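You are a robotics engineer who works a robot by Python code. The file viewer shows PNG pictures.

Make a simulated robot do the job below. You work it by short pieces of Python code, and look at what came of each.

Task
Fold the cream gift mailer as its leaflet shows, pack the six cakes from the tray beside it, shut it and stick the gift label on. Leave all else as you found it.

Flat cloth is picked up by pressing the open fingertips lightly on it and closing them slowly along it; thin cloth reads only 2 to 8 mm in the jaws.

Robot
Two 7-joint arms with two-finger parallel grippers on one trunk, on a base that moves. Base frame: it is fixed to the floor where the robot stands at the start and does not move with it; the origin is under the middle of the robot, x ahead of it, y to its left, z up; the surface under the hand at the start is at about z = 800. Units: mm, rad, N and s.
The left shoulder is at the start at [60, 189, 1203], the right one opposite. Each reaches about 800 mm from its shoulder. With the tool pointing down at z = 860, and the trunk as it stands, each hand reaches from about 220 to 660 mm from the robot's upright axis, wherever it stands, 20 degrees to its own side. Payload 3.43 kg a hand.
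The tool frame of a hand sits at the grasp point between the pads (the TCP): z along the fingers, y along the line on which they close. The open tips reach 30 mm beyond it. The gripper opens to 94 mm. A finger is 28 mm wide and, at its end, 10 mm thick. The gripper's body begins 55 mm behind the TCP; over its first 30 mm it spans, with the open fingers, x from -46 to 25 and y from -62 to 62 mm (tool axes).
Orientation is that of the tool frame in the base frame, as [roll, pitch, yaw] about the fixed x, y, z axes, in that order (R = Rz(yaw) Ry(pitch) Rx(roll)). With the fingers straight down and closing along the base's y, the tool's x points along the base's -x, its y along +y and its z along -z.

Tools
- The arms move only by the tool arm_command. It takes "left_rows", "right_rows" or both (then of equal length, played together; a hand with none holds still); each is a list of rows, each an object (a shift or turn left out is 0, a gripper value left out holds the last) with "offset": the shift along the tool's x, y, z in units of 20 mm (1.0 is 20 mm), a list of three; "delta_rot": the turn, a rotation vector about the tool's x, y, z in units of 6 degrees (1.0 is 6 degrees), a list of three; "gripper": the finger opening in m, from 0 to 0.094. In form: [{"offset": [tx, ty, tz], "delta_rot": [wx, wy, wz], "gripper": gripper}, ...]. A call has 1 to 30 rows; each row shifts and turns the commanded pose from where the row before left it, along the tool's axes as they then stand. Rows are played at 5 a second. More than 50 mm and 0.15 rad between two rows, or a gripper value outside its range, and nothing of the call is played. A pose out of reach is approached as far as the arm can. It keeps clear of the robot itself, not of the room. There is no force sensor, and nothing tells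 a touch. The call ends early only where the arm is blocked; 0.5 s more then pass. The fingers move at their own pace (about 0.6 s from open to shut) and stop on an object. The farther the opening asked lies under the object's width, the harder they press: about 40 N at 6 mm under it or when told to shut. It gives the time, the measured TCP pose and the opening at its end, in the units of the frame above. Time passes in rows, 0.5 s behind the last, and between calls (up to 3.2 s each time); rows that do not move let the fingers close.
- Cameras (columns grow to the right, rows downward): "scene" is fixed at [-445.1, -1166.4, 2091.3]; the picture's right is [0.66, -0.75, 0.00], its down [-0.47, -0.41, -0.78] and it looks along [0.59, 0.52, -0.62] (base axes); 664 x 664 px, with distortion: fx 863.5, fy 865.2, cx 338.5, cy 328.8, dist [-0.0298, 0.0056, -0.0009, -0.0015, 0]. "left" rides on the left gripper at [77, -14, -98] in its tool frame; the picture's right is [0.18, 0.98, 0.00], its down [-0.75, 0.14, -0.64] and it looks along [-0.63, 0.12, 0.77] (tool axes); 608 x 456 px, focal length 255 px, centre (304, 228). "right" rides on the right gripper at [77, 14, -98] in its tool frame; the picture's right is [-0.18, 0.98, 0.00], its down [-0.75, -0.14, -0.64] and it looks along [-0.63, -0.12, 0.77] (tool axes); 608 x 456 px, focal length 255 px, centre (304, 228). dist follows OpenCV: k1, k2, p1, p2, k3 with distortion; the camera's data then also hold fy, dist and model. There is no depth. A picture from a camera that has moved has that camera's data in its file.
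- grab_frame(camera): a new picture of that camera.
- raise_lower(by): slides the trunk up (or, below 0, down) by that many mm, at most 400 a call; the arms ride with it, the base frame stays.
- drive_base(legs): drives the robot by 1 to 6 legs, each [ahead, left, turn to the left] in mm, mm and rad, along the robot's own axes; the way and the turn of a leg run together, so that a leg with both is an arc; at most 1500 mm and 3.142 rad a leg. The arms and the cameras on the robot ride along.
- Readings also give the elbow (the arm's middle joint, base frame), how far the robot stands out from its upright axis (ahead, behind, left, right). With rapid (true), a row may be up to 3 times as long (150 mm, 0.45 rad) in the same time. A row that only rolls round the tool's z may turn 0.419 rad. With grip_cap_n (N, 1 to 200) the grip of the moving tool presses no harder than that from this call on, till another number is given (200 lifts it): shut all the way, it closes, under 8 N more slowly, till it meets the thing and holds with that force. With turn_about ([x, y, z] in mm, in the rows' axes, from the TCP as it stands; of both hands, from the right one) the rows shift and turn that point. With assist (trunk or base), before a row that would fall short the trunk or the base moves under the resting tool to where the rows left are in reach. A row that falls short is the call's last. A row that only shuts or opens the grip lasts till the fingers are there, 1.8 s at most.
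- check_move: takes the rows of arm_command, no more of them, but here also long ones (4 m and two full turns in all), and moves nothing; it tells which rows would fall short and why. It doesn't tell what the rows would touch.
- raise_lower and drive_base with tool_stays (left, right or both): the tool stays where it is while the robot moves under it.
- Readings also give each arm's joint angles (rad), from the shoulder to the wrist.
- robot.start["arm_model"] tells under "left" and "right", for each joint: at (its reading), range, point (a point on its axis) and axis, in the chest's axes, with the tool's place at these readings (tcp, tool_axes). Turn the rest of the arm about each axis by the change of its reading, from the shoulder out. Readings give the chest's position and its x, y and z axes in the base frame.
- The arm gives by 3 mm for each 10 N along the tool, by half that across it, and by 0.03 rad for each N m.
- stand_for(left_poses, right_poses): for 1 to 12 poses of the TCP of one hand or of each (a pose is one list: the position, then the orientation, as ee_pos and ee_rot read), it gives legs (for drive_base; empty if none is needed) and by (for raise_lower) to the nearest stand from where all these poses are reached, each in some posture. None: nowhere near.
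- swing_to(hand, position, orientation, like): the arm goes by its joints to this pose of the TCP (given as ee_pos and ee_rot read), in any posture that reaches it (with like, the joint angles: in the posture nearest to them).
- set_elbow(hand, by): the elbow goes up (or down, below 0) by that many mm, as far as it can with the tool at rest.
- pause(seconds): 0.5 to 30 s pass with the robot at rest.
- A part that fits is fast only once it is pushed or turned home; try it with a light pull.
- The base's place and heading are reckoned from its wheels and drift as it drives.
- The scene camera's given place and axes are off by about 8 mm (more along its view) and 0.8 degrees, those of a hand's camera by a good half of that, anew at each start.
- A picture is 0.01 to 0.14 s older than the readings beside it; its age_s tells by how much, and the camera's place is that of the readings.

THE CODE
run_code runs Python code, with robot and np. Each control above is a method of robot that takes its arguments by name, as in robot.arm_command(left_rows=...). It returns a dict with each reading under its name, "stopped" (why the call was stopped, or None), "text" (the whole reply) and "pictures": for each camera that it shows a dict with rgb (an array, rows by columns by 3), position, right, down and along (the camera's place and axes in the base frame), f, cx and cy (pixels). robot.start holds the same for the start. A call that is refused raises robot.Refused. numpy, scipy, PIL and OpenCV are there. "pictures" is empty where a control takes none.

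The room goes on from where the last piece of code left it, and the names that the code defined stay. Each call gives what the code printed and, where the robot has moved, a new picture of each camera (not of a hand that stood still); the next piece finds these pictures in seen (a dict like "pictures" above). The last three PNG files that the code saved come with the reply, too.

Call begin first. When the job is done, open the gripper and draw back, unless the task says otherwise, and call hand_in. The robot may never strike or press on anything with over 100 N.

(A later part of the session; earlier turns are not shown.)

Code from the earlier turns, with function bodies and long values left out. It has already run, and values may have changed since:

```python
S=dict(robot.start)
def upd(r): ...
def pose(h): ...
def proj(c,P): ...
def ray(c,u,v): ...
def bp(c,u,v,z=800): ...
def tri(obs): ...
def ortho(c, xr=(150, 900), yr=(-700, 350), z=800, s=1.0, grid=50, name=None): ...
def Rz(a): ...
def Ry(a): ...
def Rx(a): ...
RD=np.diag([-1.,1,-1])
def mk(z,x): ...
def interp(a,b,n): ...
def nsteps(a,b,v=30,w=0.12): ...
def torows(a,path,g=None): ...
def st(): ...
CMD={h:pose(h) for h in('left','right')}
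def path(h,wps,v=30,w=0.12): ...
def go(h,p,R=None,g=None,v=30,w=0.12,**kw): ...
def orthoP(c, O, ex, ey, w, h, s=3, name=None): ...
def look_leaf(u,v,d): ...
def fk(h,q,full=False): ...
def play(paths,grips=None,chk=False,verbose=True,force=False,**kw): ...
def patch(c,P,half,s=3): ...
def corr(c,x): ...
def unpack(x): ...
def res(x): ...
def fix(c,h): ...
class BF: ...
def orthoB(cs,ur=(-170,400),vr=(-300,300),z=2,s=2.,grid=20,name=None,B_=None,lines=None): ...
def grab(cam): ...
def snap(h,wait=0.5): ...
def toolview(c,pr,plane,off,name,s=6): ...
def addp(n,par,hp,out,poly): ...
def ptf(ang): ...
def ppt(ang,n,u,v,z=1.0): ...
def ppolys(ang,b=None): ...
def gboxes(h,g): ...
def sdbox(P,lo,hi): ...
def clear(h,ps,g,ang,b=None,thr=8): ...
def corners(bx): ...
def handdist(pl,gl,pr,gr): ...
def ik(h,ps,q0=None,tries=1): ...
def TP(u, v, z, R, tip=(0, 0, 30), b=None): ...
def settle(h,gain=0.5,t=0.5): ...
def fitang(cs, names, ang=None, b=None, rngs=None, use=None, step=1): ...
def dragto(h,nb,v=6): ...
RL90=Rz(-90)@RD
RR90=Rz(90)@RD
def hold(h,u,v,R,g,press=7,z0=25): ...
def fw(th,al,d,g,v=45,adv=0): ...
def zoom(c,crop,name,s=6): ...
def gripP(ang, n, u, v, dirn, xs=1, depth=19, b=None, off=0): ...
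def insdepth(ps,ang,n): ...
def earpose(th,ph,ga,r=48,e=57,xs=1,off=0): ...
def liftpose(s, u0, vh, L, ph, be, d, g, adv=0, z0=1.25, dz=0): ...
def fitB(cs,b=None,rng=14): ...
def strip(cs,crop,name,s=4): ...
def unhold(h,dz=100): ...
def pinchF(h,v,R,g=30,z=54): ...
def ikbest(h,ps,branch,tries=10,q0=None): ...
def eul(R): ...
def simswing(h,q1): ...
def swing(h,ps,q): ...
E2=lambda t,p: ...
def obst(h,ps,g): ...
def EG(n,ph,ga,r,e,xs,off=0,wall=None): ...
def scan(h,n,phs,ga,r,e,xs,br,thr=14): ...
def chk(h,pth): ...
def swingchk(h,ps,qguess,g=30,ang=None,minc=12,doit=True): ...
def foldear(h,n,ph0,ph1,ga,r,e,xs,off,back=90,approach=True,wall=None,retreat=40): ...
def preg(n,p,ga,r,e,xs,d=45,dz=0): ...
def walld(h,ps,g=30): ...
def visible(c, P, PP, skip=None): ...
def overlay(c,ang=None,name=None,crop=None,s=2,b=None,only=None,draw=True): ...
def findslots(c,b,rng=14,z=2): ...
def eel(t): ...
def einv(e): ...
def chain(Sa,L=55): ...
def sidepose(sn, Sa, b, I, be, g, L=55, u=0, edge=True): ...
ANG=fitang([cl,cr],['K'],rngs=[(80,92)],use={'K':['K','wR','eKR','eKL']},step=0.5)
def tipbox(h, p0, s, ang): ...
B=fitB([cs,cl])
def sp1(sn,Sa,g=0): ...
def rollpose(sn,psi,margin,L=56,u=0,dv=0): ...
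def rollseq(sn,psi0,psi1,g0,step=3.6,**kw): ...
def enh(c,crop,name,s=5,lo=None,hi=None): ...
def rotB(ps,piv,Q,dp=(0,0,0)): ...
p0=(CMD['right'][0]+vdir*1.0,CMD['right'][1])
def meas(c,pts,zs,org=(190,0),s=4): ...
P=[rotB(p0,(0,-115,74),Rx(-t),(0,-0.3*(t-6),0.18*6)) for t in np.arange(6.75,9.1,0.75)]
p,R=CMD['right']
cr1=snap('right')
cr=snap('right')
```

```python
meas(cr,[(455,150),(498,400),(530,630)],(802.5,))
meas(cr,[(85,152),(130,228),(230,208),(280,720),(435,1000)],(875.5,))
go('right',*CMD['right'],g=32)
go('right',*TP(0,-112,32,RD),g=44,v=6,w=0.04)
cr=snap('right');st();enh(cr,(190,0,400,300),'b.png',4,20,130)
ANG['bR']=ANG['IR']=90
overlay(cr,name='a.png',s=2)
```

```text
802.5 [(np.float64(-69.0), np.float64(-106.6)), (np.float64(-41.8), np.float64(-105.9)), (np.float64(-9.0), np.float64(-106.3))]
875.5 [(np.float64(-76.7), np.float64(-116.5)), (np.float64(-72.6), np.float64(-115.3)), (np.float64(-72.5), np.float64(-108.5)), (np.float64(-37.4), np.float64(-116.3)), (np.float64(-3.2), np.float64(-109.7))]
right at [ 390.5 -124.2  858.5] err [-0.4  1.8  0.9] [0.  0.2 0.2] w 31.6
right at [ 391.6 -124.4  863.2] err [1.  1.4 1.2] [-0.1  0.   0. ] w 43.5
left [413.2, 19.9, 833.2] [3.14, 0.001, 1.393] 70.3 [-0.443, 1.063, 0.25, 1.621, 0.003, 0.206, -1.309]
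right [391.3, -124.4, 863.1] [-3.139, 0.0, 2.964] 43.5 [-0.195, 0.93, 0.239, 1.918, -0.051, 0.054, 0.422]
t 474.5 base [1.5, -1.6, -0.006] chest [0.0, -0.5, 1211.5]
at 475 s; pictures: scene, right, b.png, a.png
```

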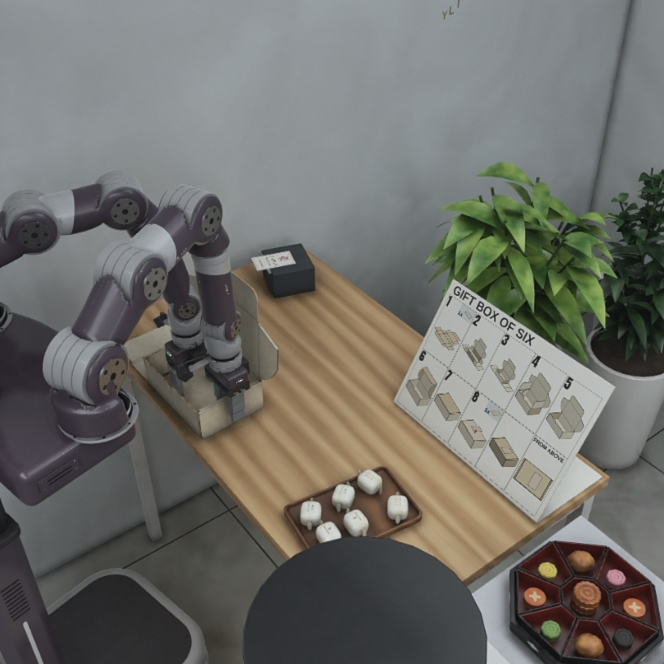

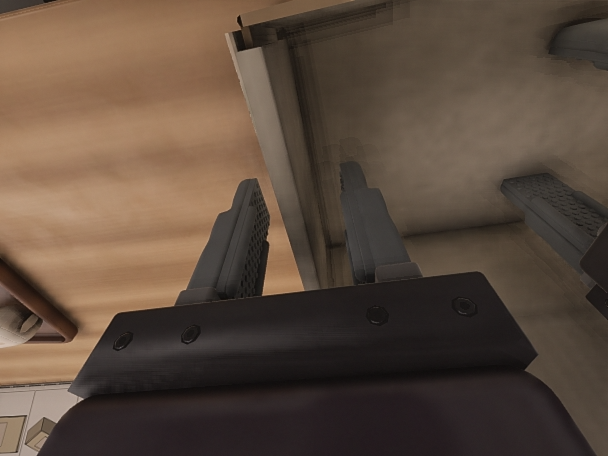

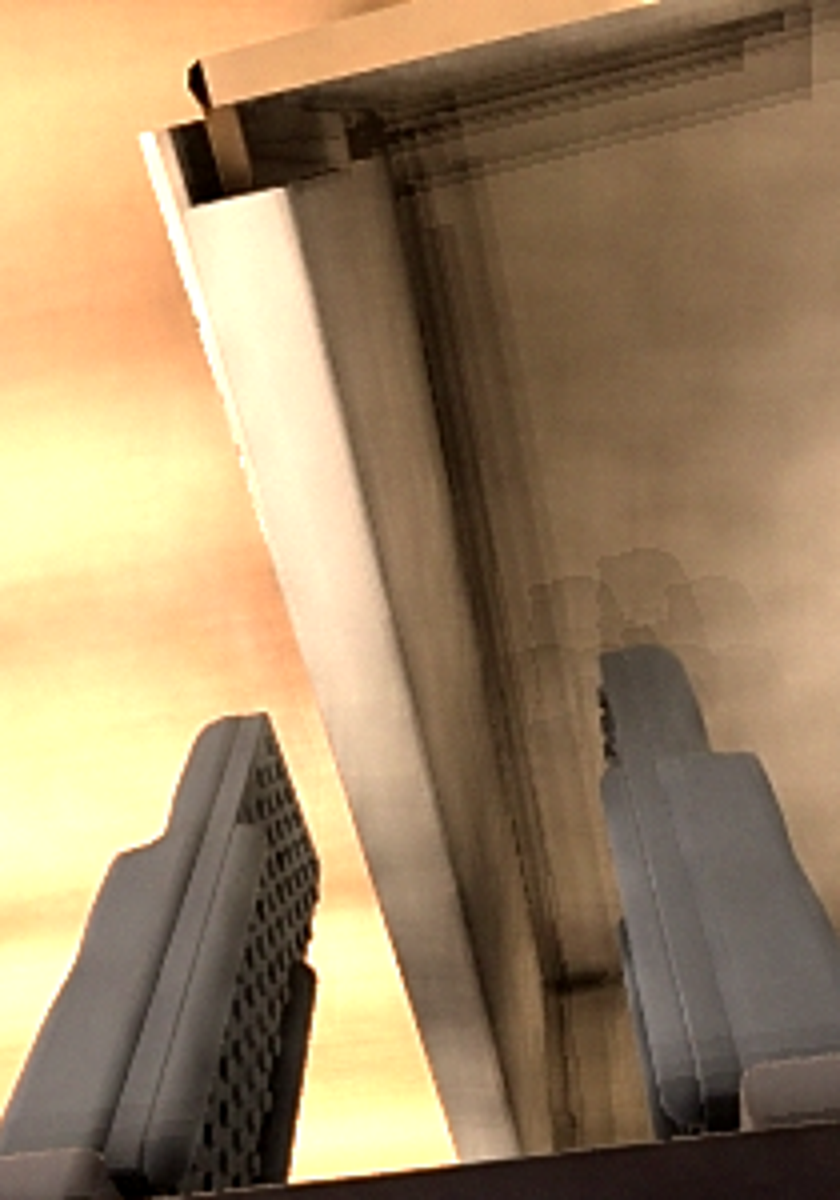

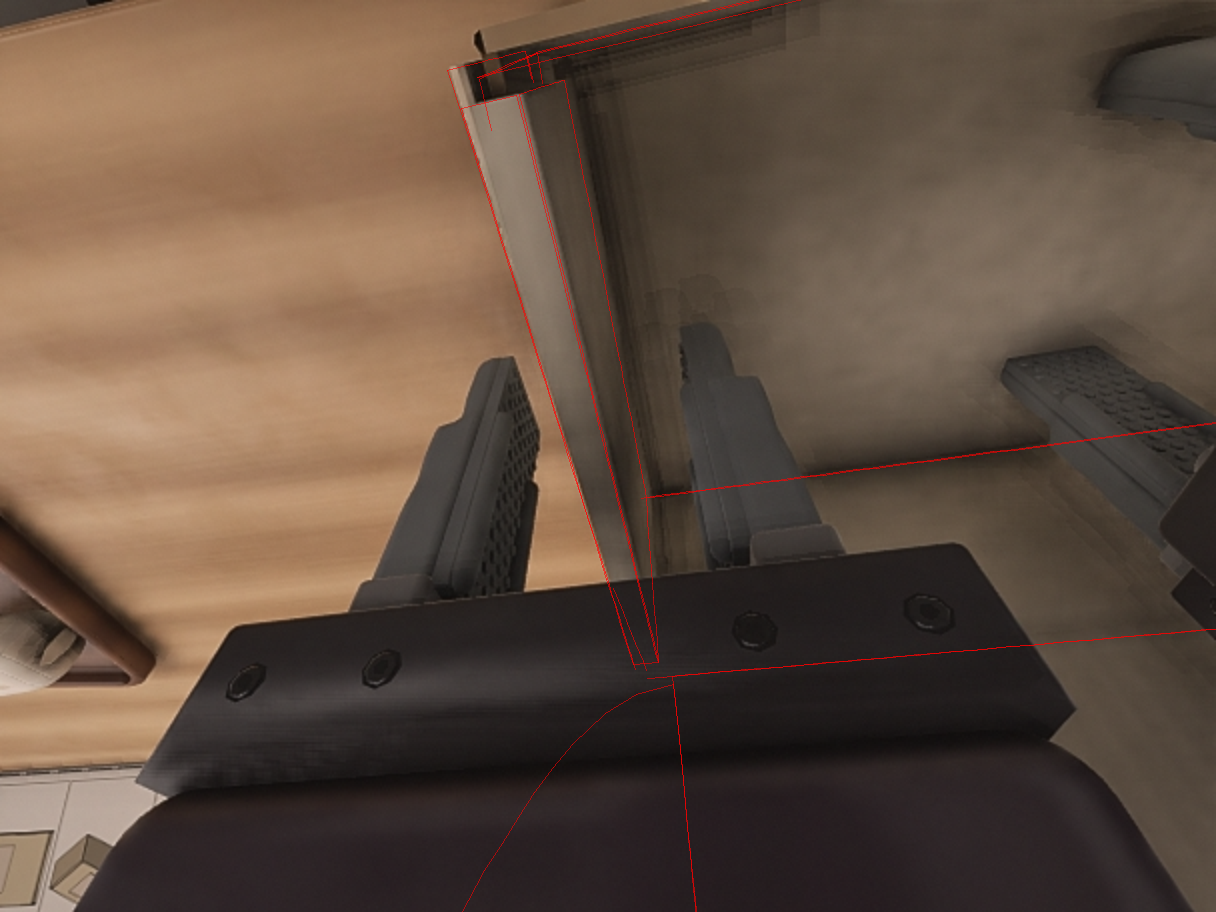

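```python
go('right',*TP(0,-112,105,RD),v=15)
nb=BF(392,-128,-10.22)
Bold=B
print('RR90',np.round(RR90,2),'RL90',np.round(RL90,2))
uu=-75.5
for v in(-45,-60):
    ps=TP(uu,v,54,RR90);print(v,handdist(pose('left'),70,ps,30),clear('right',ps,30,ANG))
B=nb
for t in [10,12,20,30,40,50,60,70,80]:
    ps,a=sp1('L',t);print(t,np.round(B.l(ps[0])),np.round(ps[0]),walld('left',ps,0),clear('left',ps,0,a,thr=4),ikbest('left',ps,1) if t in(10,50,80) else '')
B=Bold
```

```text
right at [ 390.  -124.9  936.9] err [-0.6  0.9  1.9] [-0.1  0.   0.2] w 43.5
RR90 [[-0. -1.  0.]
 [-1.  0.  0.]
 [ 0.  0. -1.]] RL90 [[-0.  1.  0.]
 [ 1.  0.  0.]
 [ 0.  0. -1.]]
-45 (0.6, 'wrist', 'wrist') {}
-60 (15.6, 'wrist', 'wrist') {}
10 [ -0. 278.  37.] [441. 145. 837.] (67, 'wrist') {'IL': (-0.1, 'tip-')} (np.float64(4.078256934244168e-05), array([ 0.221,  1.188,  0.369,  1.293,  0.926,  0.88 , -1.22 ]))
12 [ -0. 276.  46.] [441. 144. 846.] (69, 'wrist') {'IL': (-0.1, 'tip-')} 
20 [ -0. 265.  77.] [439. 133. 877.] (80, 'wrist') {'IL': (-0.0, 'tip-')} 
30 [ -0. 248. 103.] [436. 116. 903.] (100, 'wrist') {'IL': (0.0, 'tip-')} 
40 [ -0. 228. 124.] [432.  96. 924.] (143, 'wrist') {'IL': (0.0, 'tip-')} 
50 [ -0. 204. 142.] [428.  73. 942.] (193, 'wrist') {'IL': (0.0, 'tip-')} (np.float64(3.913148858516548e-05), array([-0.077,  0.668,  0.499,  1.611,  0.865,  0.595, -0.884]))
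60 [ -0. 177. 155.] [423.  47. 955.] (249, 'wrist') {'IL': (0.1, 'tip-')} 
70 [ -0. 149. 163.] [418.  18. 963.] (308, 'wrist') {'IL': (0.2, 'tip-')} 
80 [ -0. 119. 165.] [413. -11. 965.] (366, 'body') {'IL': (0.4, 'tip-')} (np.float64(3.53012344632692e-05), array([-0.494,  0.37 ,  0.923,  1.229,  0.063,  0.609,  0.264]))
at 476 s; pictures: scene, right
```

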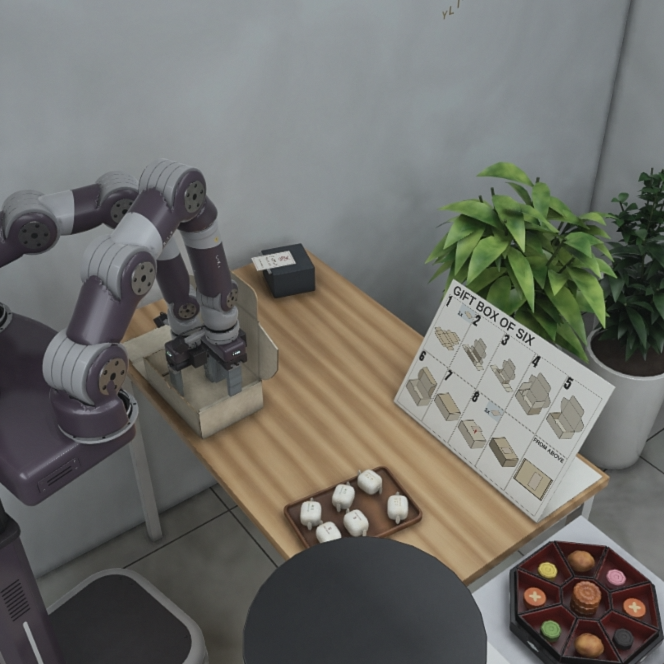

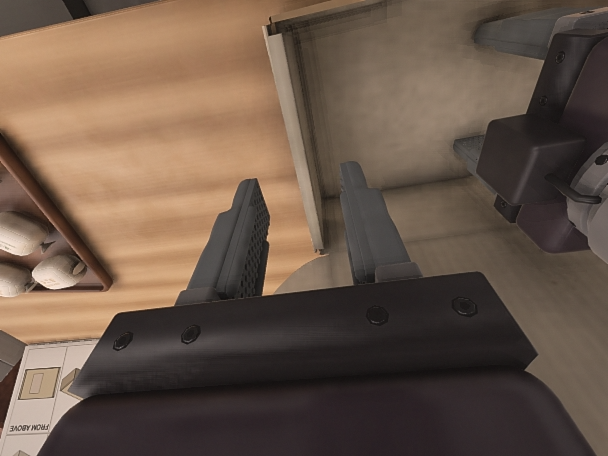

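```python
unhold('left',120)
go('left',*TP(-20,150,150,RL90),v=25)
go('right',*TP(-70,-40,105,RR90),g=30,v=20,w=0.14)
cr=snap('right');overlay(cr,name='a.png',s=2)
cl=snap('left',0);overlay(cl,name='b.png',s=2)
```

```text
left at [419.1 136.3 979.2] err [ 1.7  0.7 -0.8] [-0.1 -0.  -0.2] w 70.2
right at [334.2 -43.4 937. ] err [-0.3 -0.9  2. ] [-0.1  0.1  0. ] w 29.7
at 485 s; pictures: scene, right, left, a.png, b.png
```

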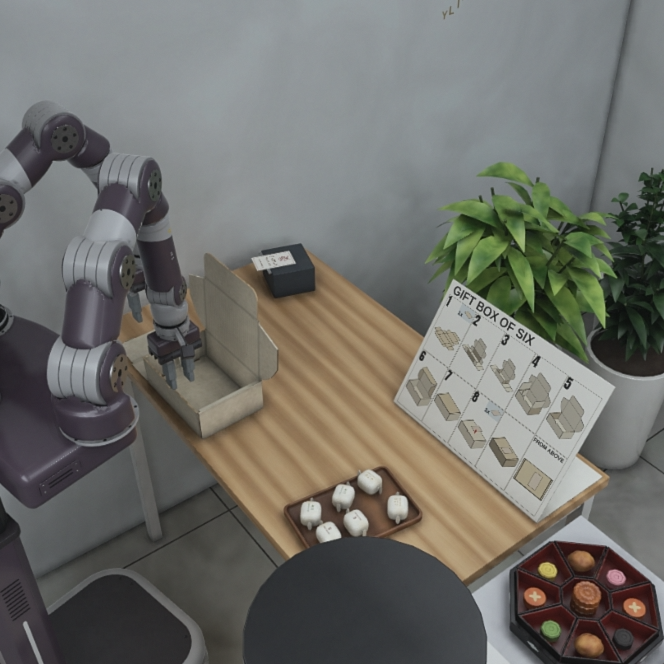

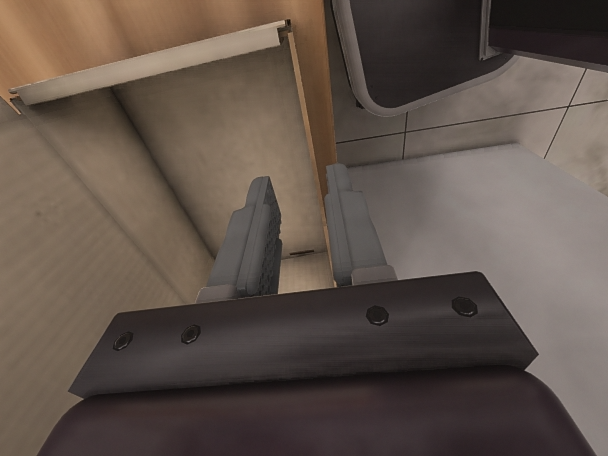

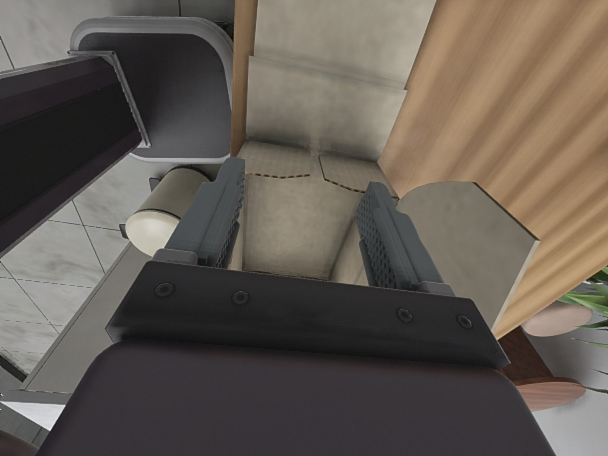

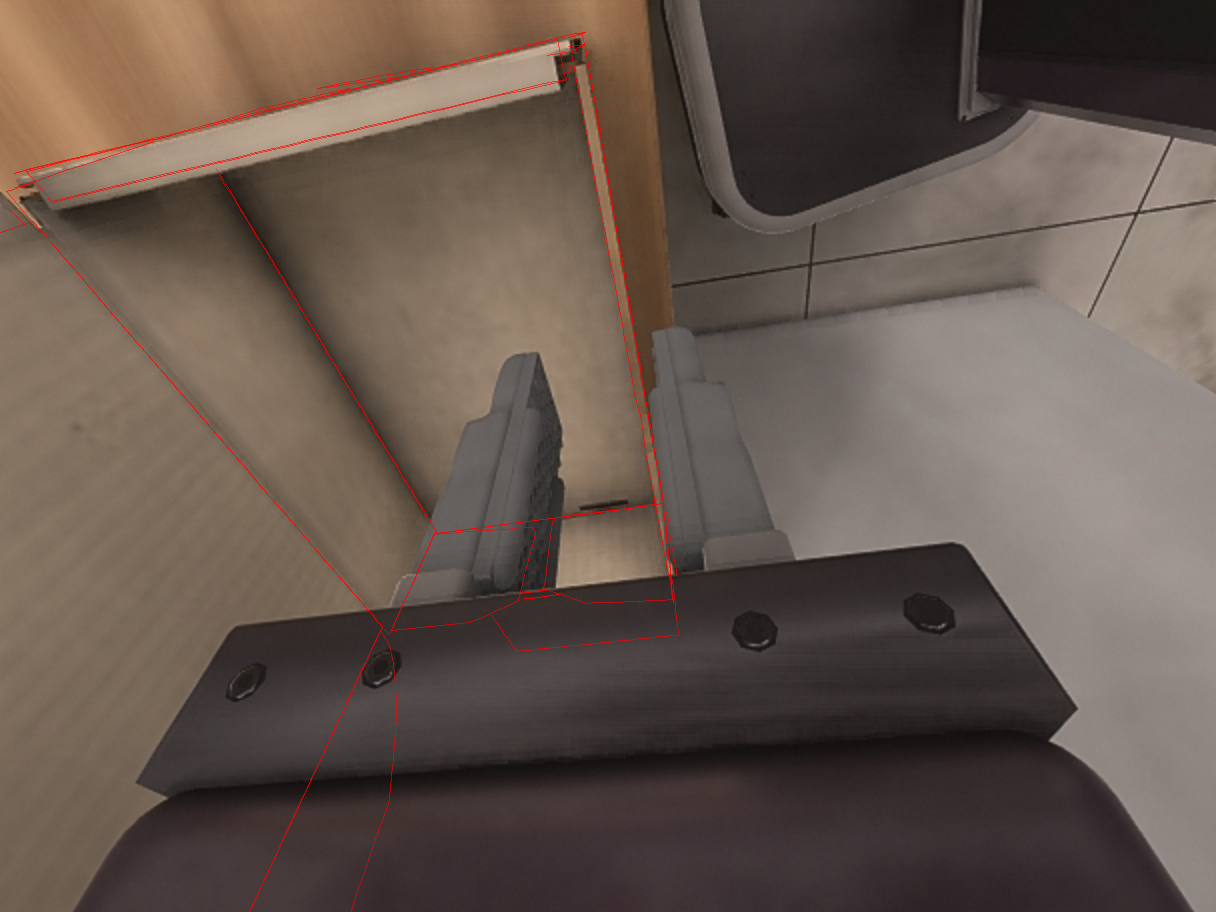

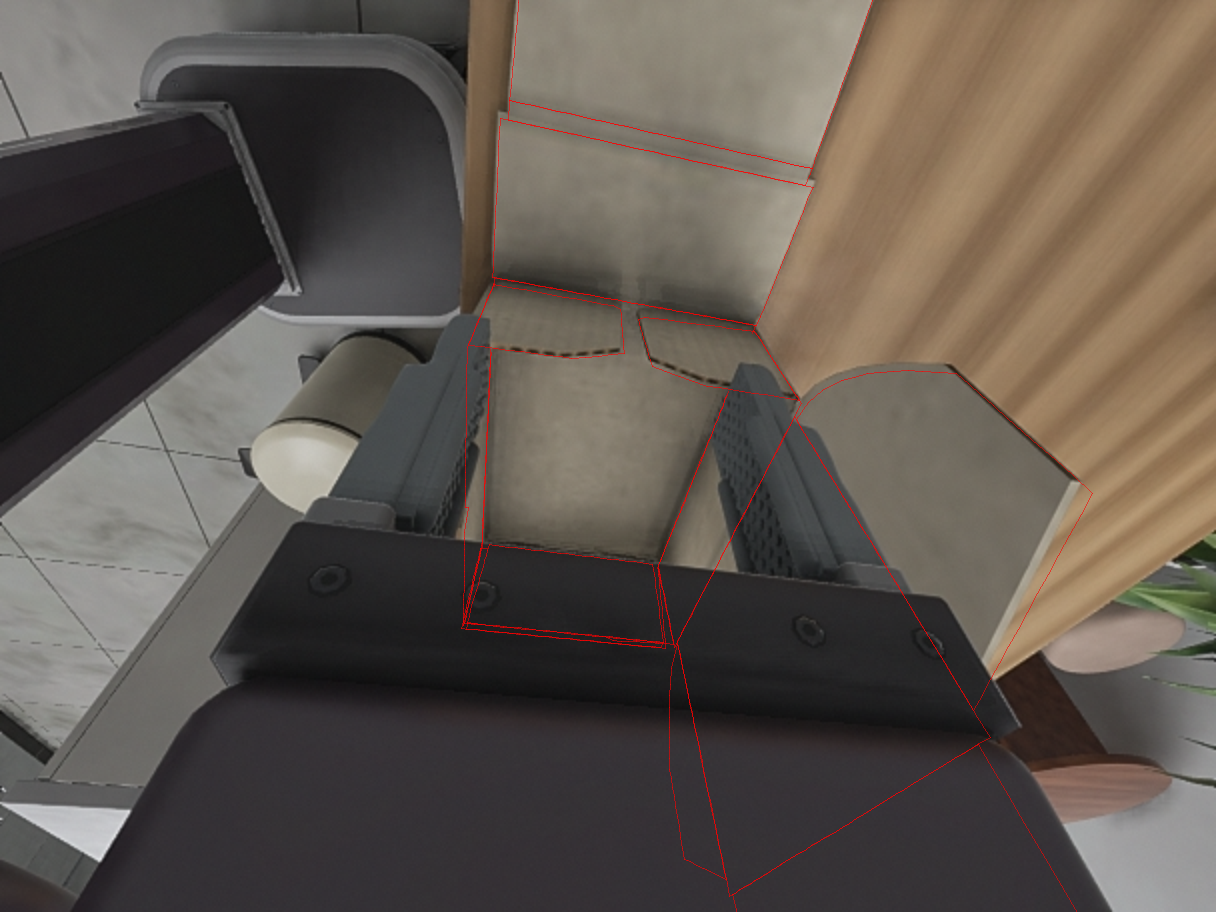

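```python
pinchF('right',-30,RR90)
nb=BF(393,-128,-10.22)
dragto('right',nb)
B=nb
cr=snap('right');overlay(cr,name='a.png',s=2)
cl=snap('left',0);overlay(cl,name='b.png',s=2)
```

```text
settle right [0.2 0.1 1.8] [ 0.05 -0.04  0.01]
right at [330.  -32.  884.6] err [-1.5 -0.2 -0.3] [ 0.1 -0.2 -0.1] w 2.3
right at [ 312.7 -143.6  883.1] err [-1.3  0.6 -1.8] [ 0.1 -0.1 -0.1] w 2.3
at 493 s; pictures: scene, right, a.png, b.png
```

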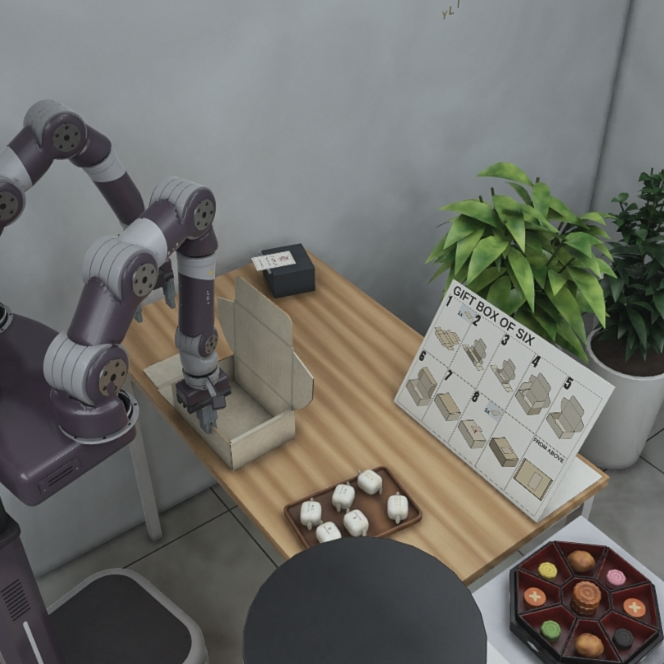

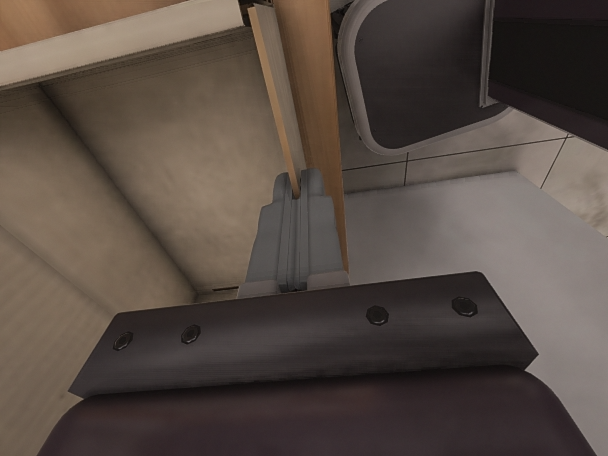

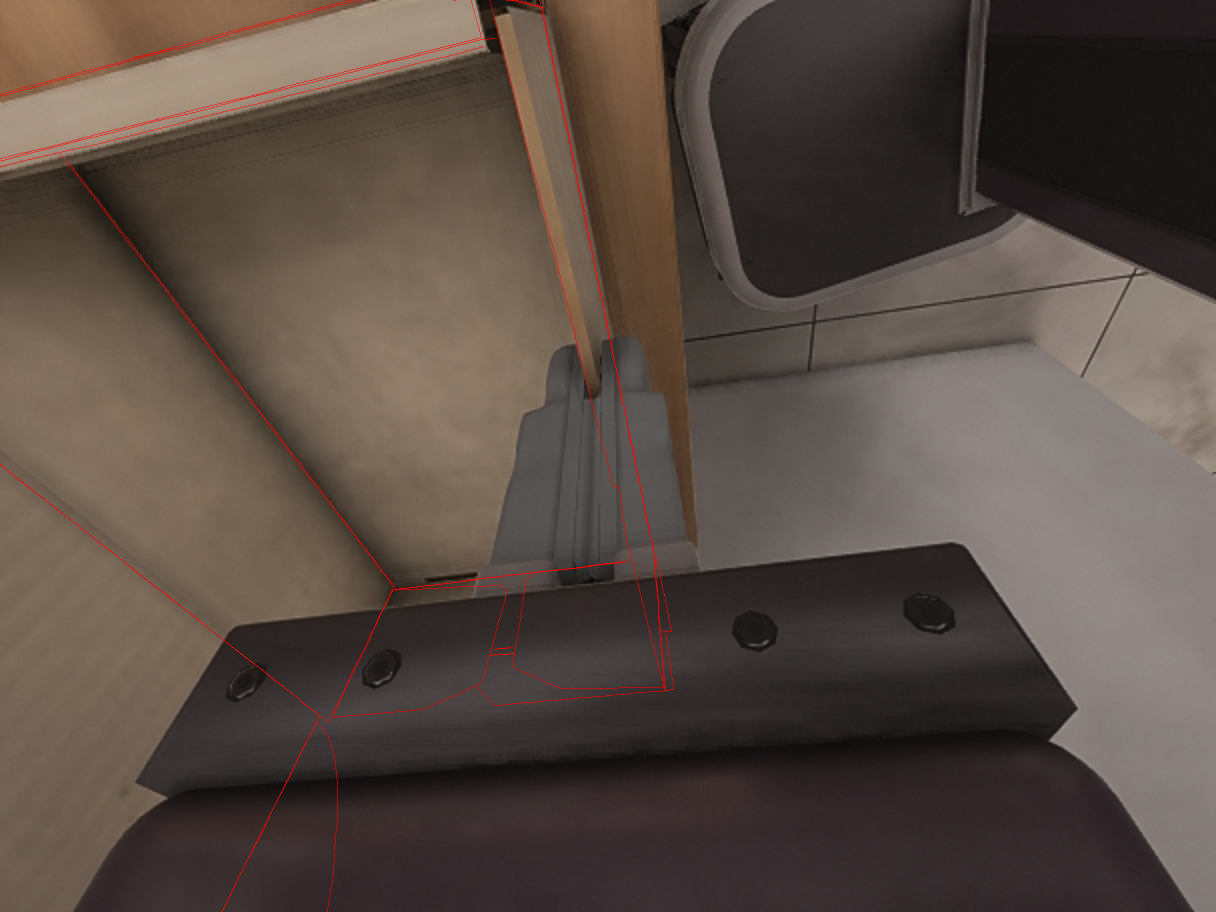

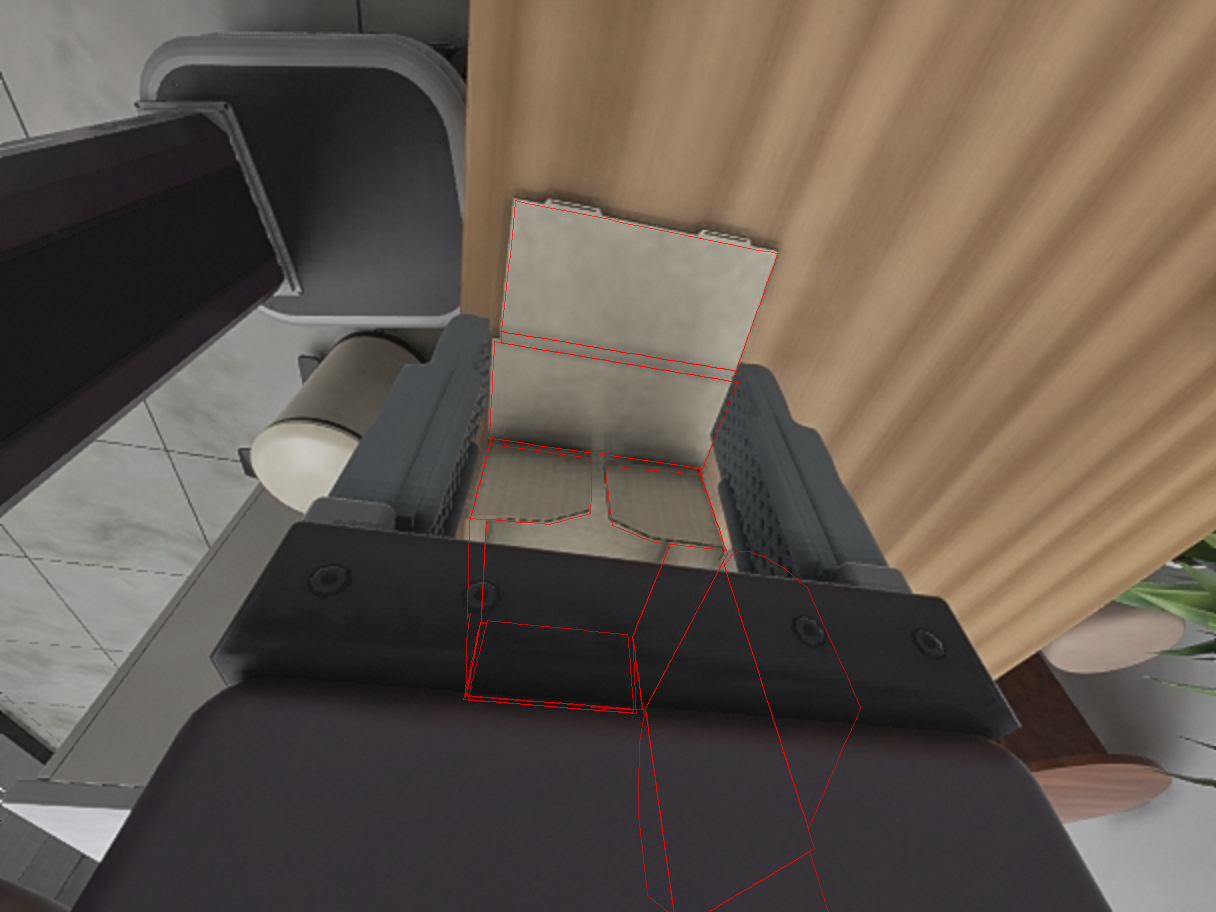

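```python
pU,aU=sidepose('L',*chain(10),42,0)
vdir=B.R@np.array([0,1.,0])
pre=(pU[0]+vdir*27+[0,0,4],pU[1])
w1=TP(0,230,130,RD)
w2=(pre[0]+[0,0,50]-vdir*10,pU[1])
pth=path('left',[w1,w2],v=20,w=0.12)
print(min(walld('left',p,0) for p in pth),[clear('left',p,70,ANG) for p in pth if clear('left',p,70,ANG)])
print(walld('left',pre,0),clear('left',pre,0,ANG,thr=15))
play({'left':pth},{'left':0})
st();print(S['left_elbow'])
cl=snap('left');overlay(cl,name='b.png',s=2)
```

```text
(50, 'wrist') []
(40, 'wrist') {'table': (12.4, 'tip+')}
left at [446.6 161.6 892.2] err [ 1.3 -0.5  0.8] [-0.2 -0.   0.1] w 0.0
left [446.6, 161.6, 892.2] [-2.405, 0.001, 2.965] 0.0 [0.257, 1.021, 0.365, 1.41, 0.871, 0.923, -1.18]
right [312.9, -143.7, 885.2] [-3.14, 0.001, -1.75] 2.3 [-0.175, 0.716, 0.433, 2.154, -0.009, -0.164, -1.21]
t 498.3 base [1.5, -1.6, -0.006] chest [2.5, 0.6, 1209.1]
[346.6, 266.3, 1287.8]
at 499 s; pictures: scene, left, b.png
```

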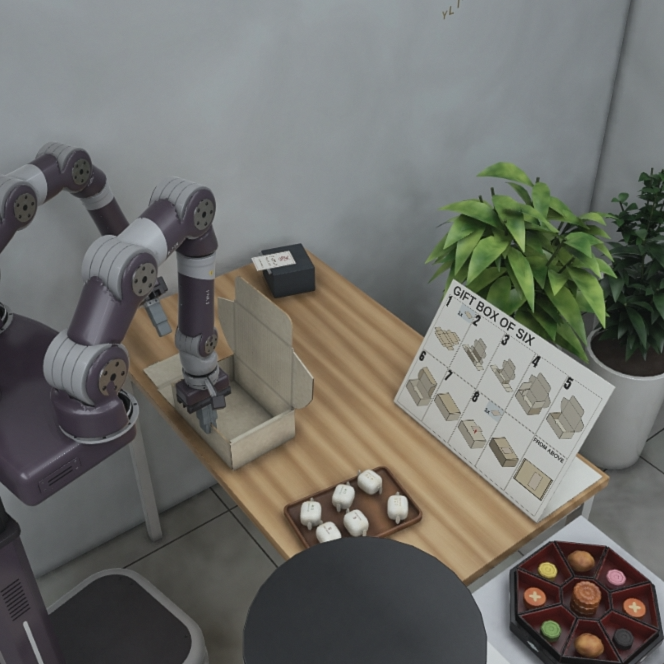

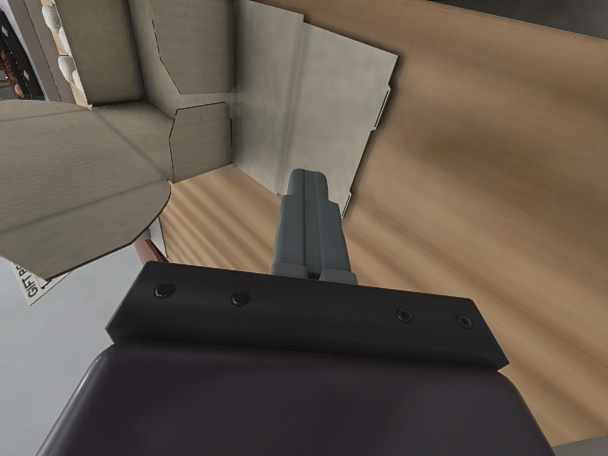

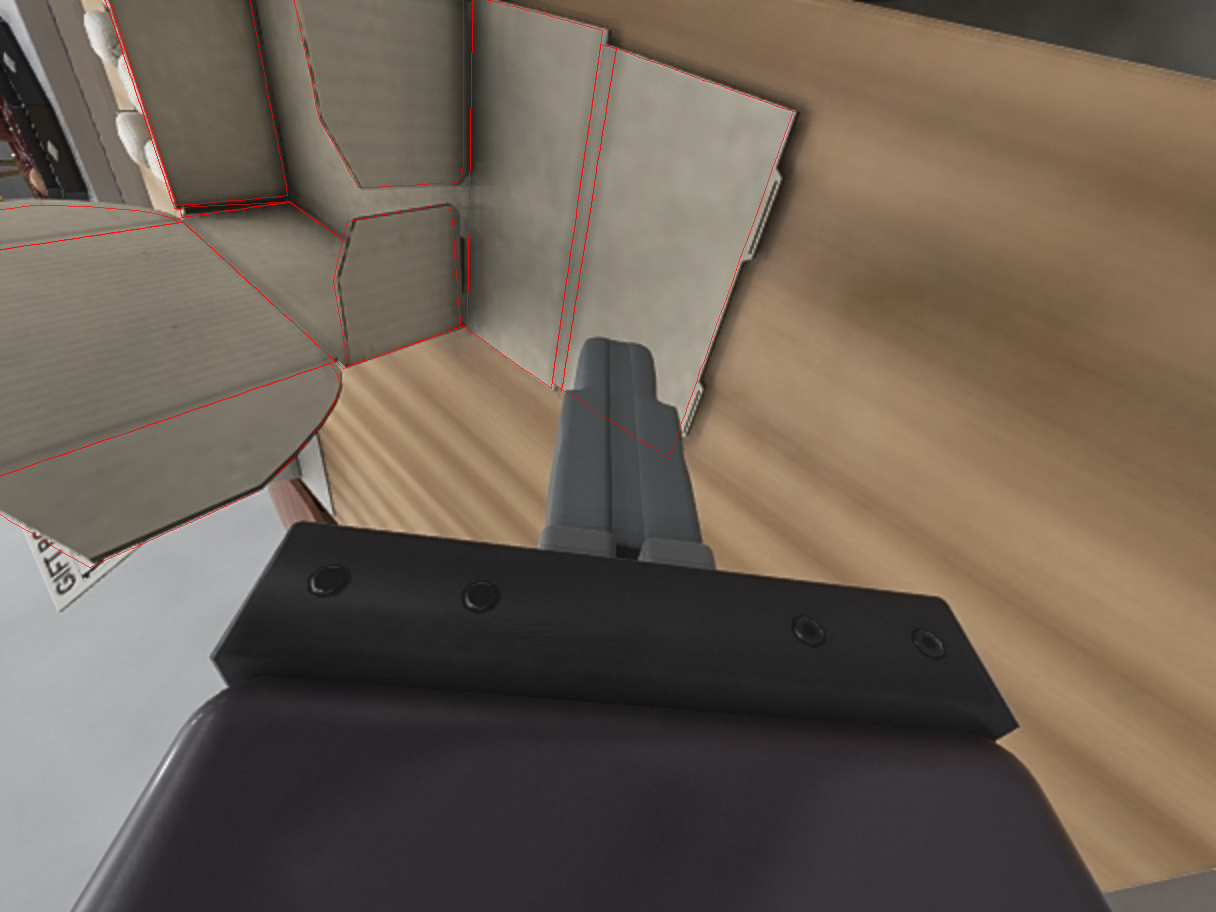

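```python
go('left',*pre,v=10)
pF=CMD['right']
play({'right':[tipbox('right',pF,-1,a) for a in np.arange(1,8.1,1)]})
cl=snap('left');overlay(cl,name='b.png',s=2)
```

```text
left at [448.3 172.5 840.6] err [ 1.2  0.5 -0.8] [-0.2 -0.   0. ] w 0.0
right at [ 311.4 -156.2  895.7] err [-0.4  0.4 -0.4] [ 0.1  0.1 -0. ] w 2.3
at 503 s; pictures: scene, right, left, b.png
```

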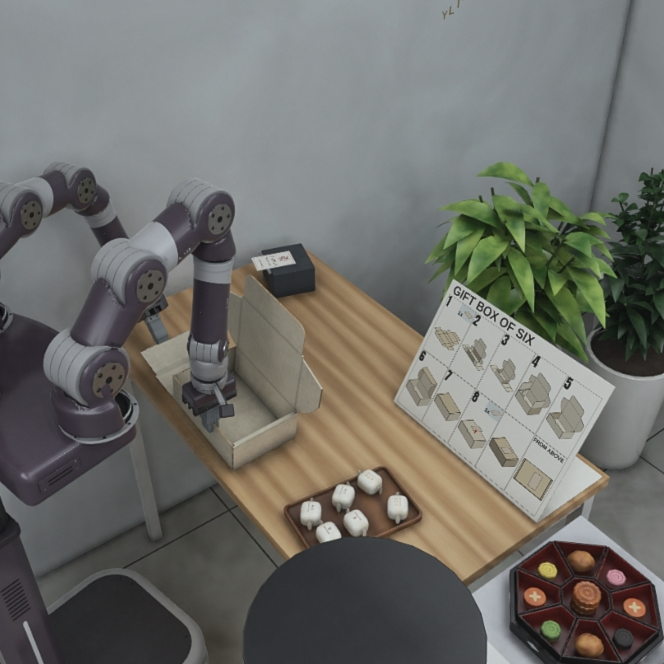

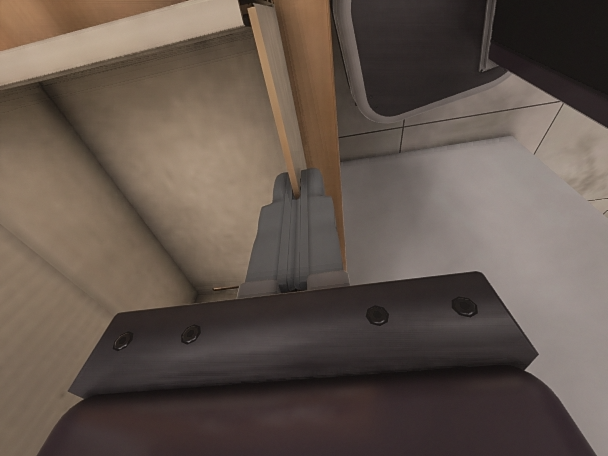

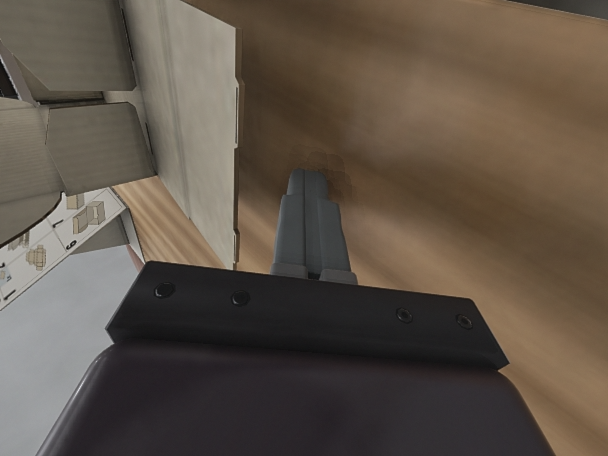

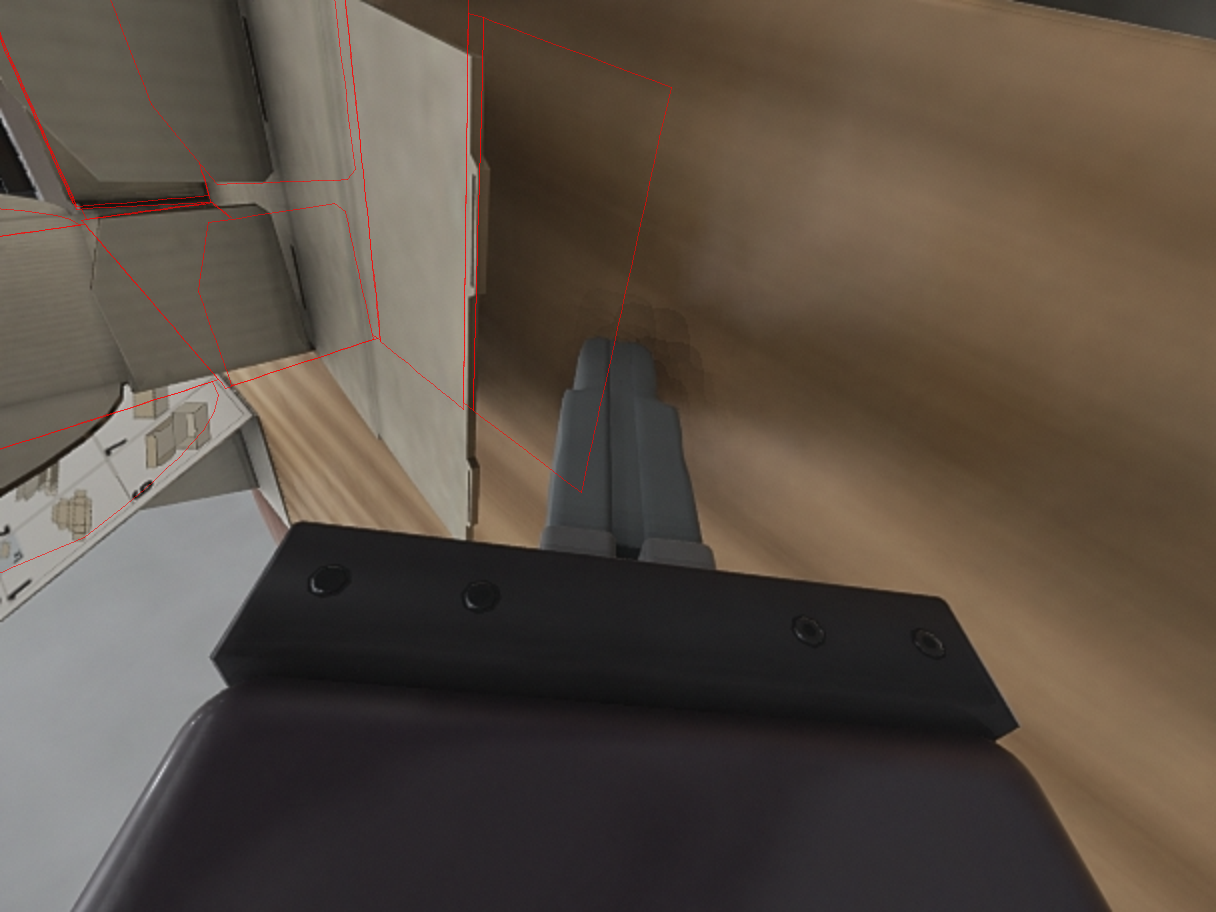

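```python
go('left',*pU,v=6)
play({'right':[tipbox('right',pF,-1,a) for a in np.arange(7,-.1,-1)]})
go('right',*CMD['right'],g=30)
a10=sp1('L',10)[1]
cl=snap('left');overlay(cl,a10,name='b.png',s=2)
```

```text
left at [443.  145.5 836.3] err [ 0.7  0.1 -1.1] [-0.  -0.1  0.2] w 0.0
right at [ 313.5 -143.4  885.2] err [-0.5  0.8  0.3] [ 0.3  0.  -0.2] w 2.3
right at [ 313.6 -143.7  885.5] err [-0.4  0.5  0.6] [ 0.3  0.  -0.3] w 30.7
at 508 s; pictures: scene, right, left, b.png
```

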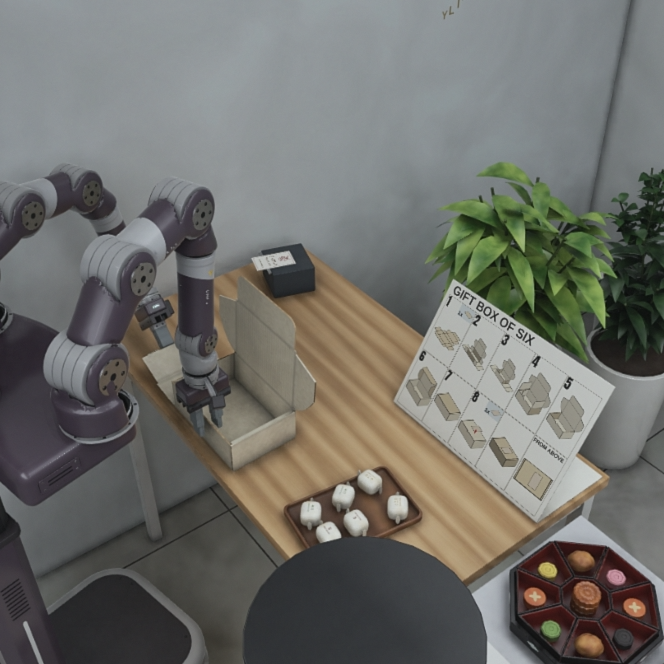

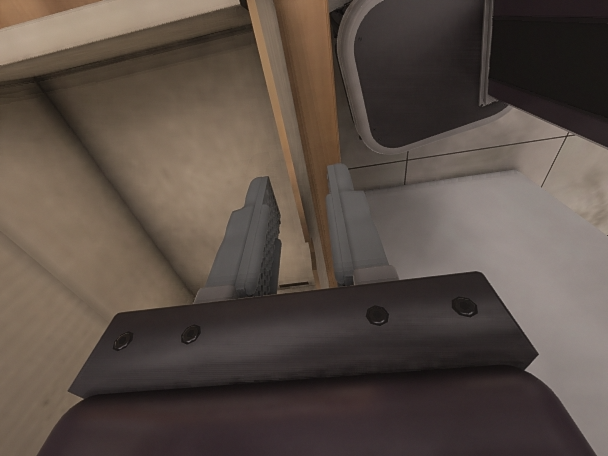

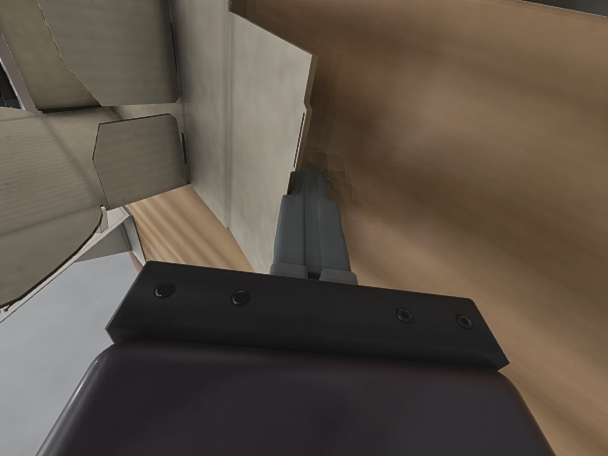

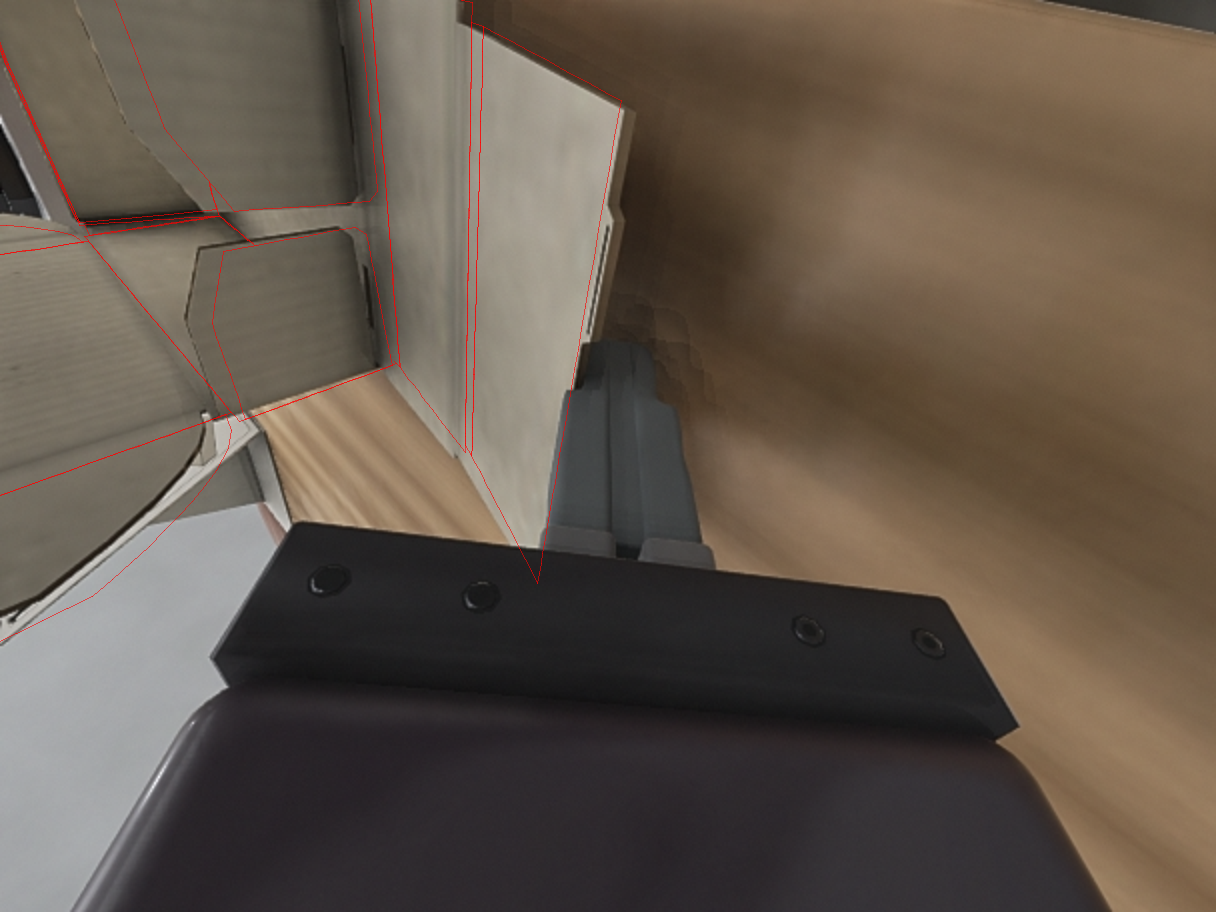

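```python
go('right',*TP(-75.5,-30,100,RR90),v=15,verbose=False)
go('right',*TP(-5,-33,100,RR90),g=70,v=20,verbose=False)
print(clear('right',TP(-5,-33,2.5,RR90),70,ANG,thr=25))
hold('right',-5,-33,RR90,70,press=8)
cl=snap('left');overlay(cl,a10,name='b.png',s=2)
cr=snap('right',0);overlay(cr,a10,name='a.png',s=2)
```

```text
{'bot': (0.5, 'tip+'), 'F': (19.1, 'fin+'), 'table': (2.5, 'tip+')}
right at [ 378.  -159.   855.7] err [-4.2  0.6  0.7] [ 0.2  0.  -0.2] w 70.3
settle right [-1.4  1.6  0.1] [ 0.06  0.02 -0.1 ]
right at [ 380.8 -159.1  832.3] err [-1.4  0.5  7.8] [ 0.1  0.  -0.1] w 70.3
at 515 s; pictures: scene, right, b.png, a.png
```

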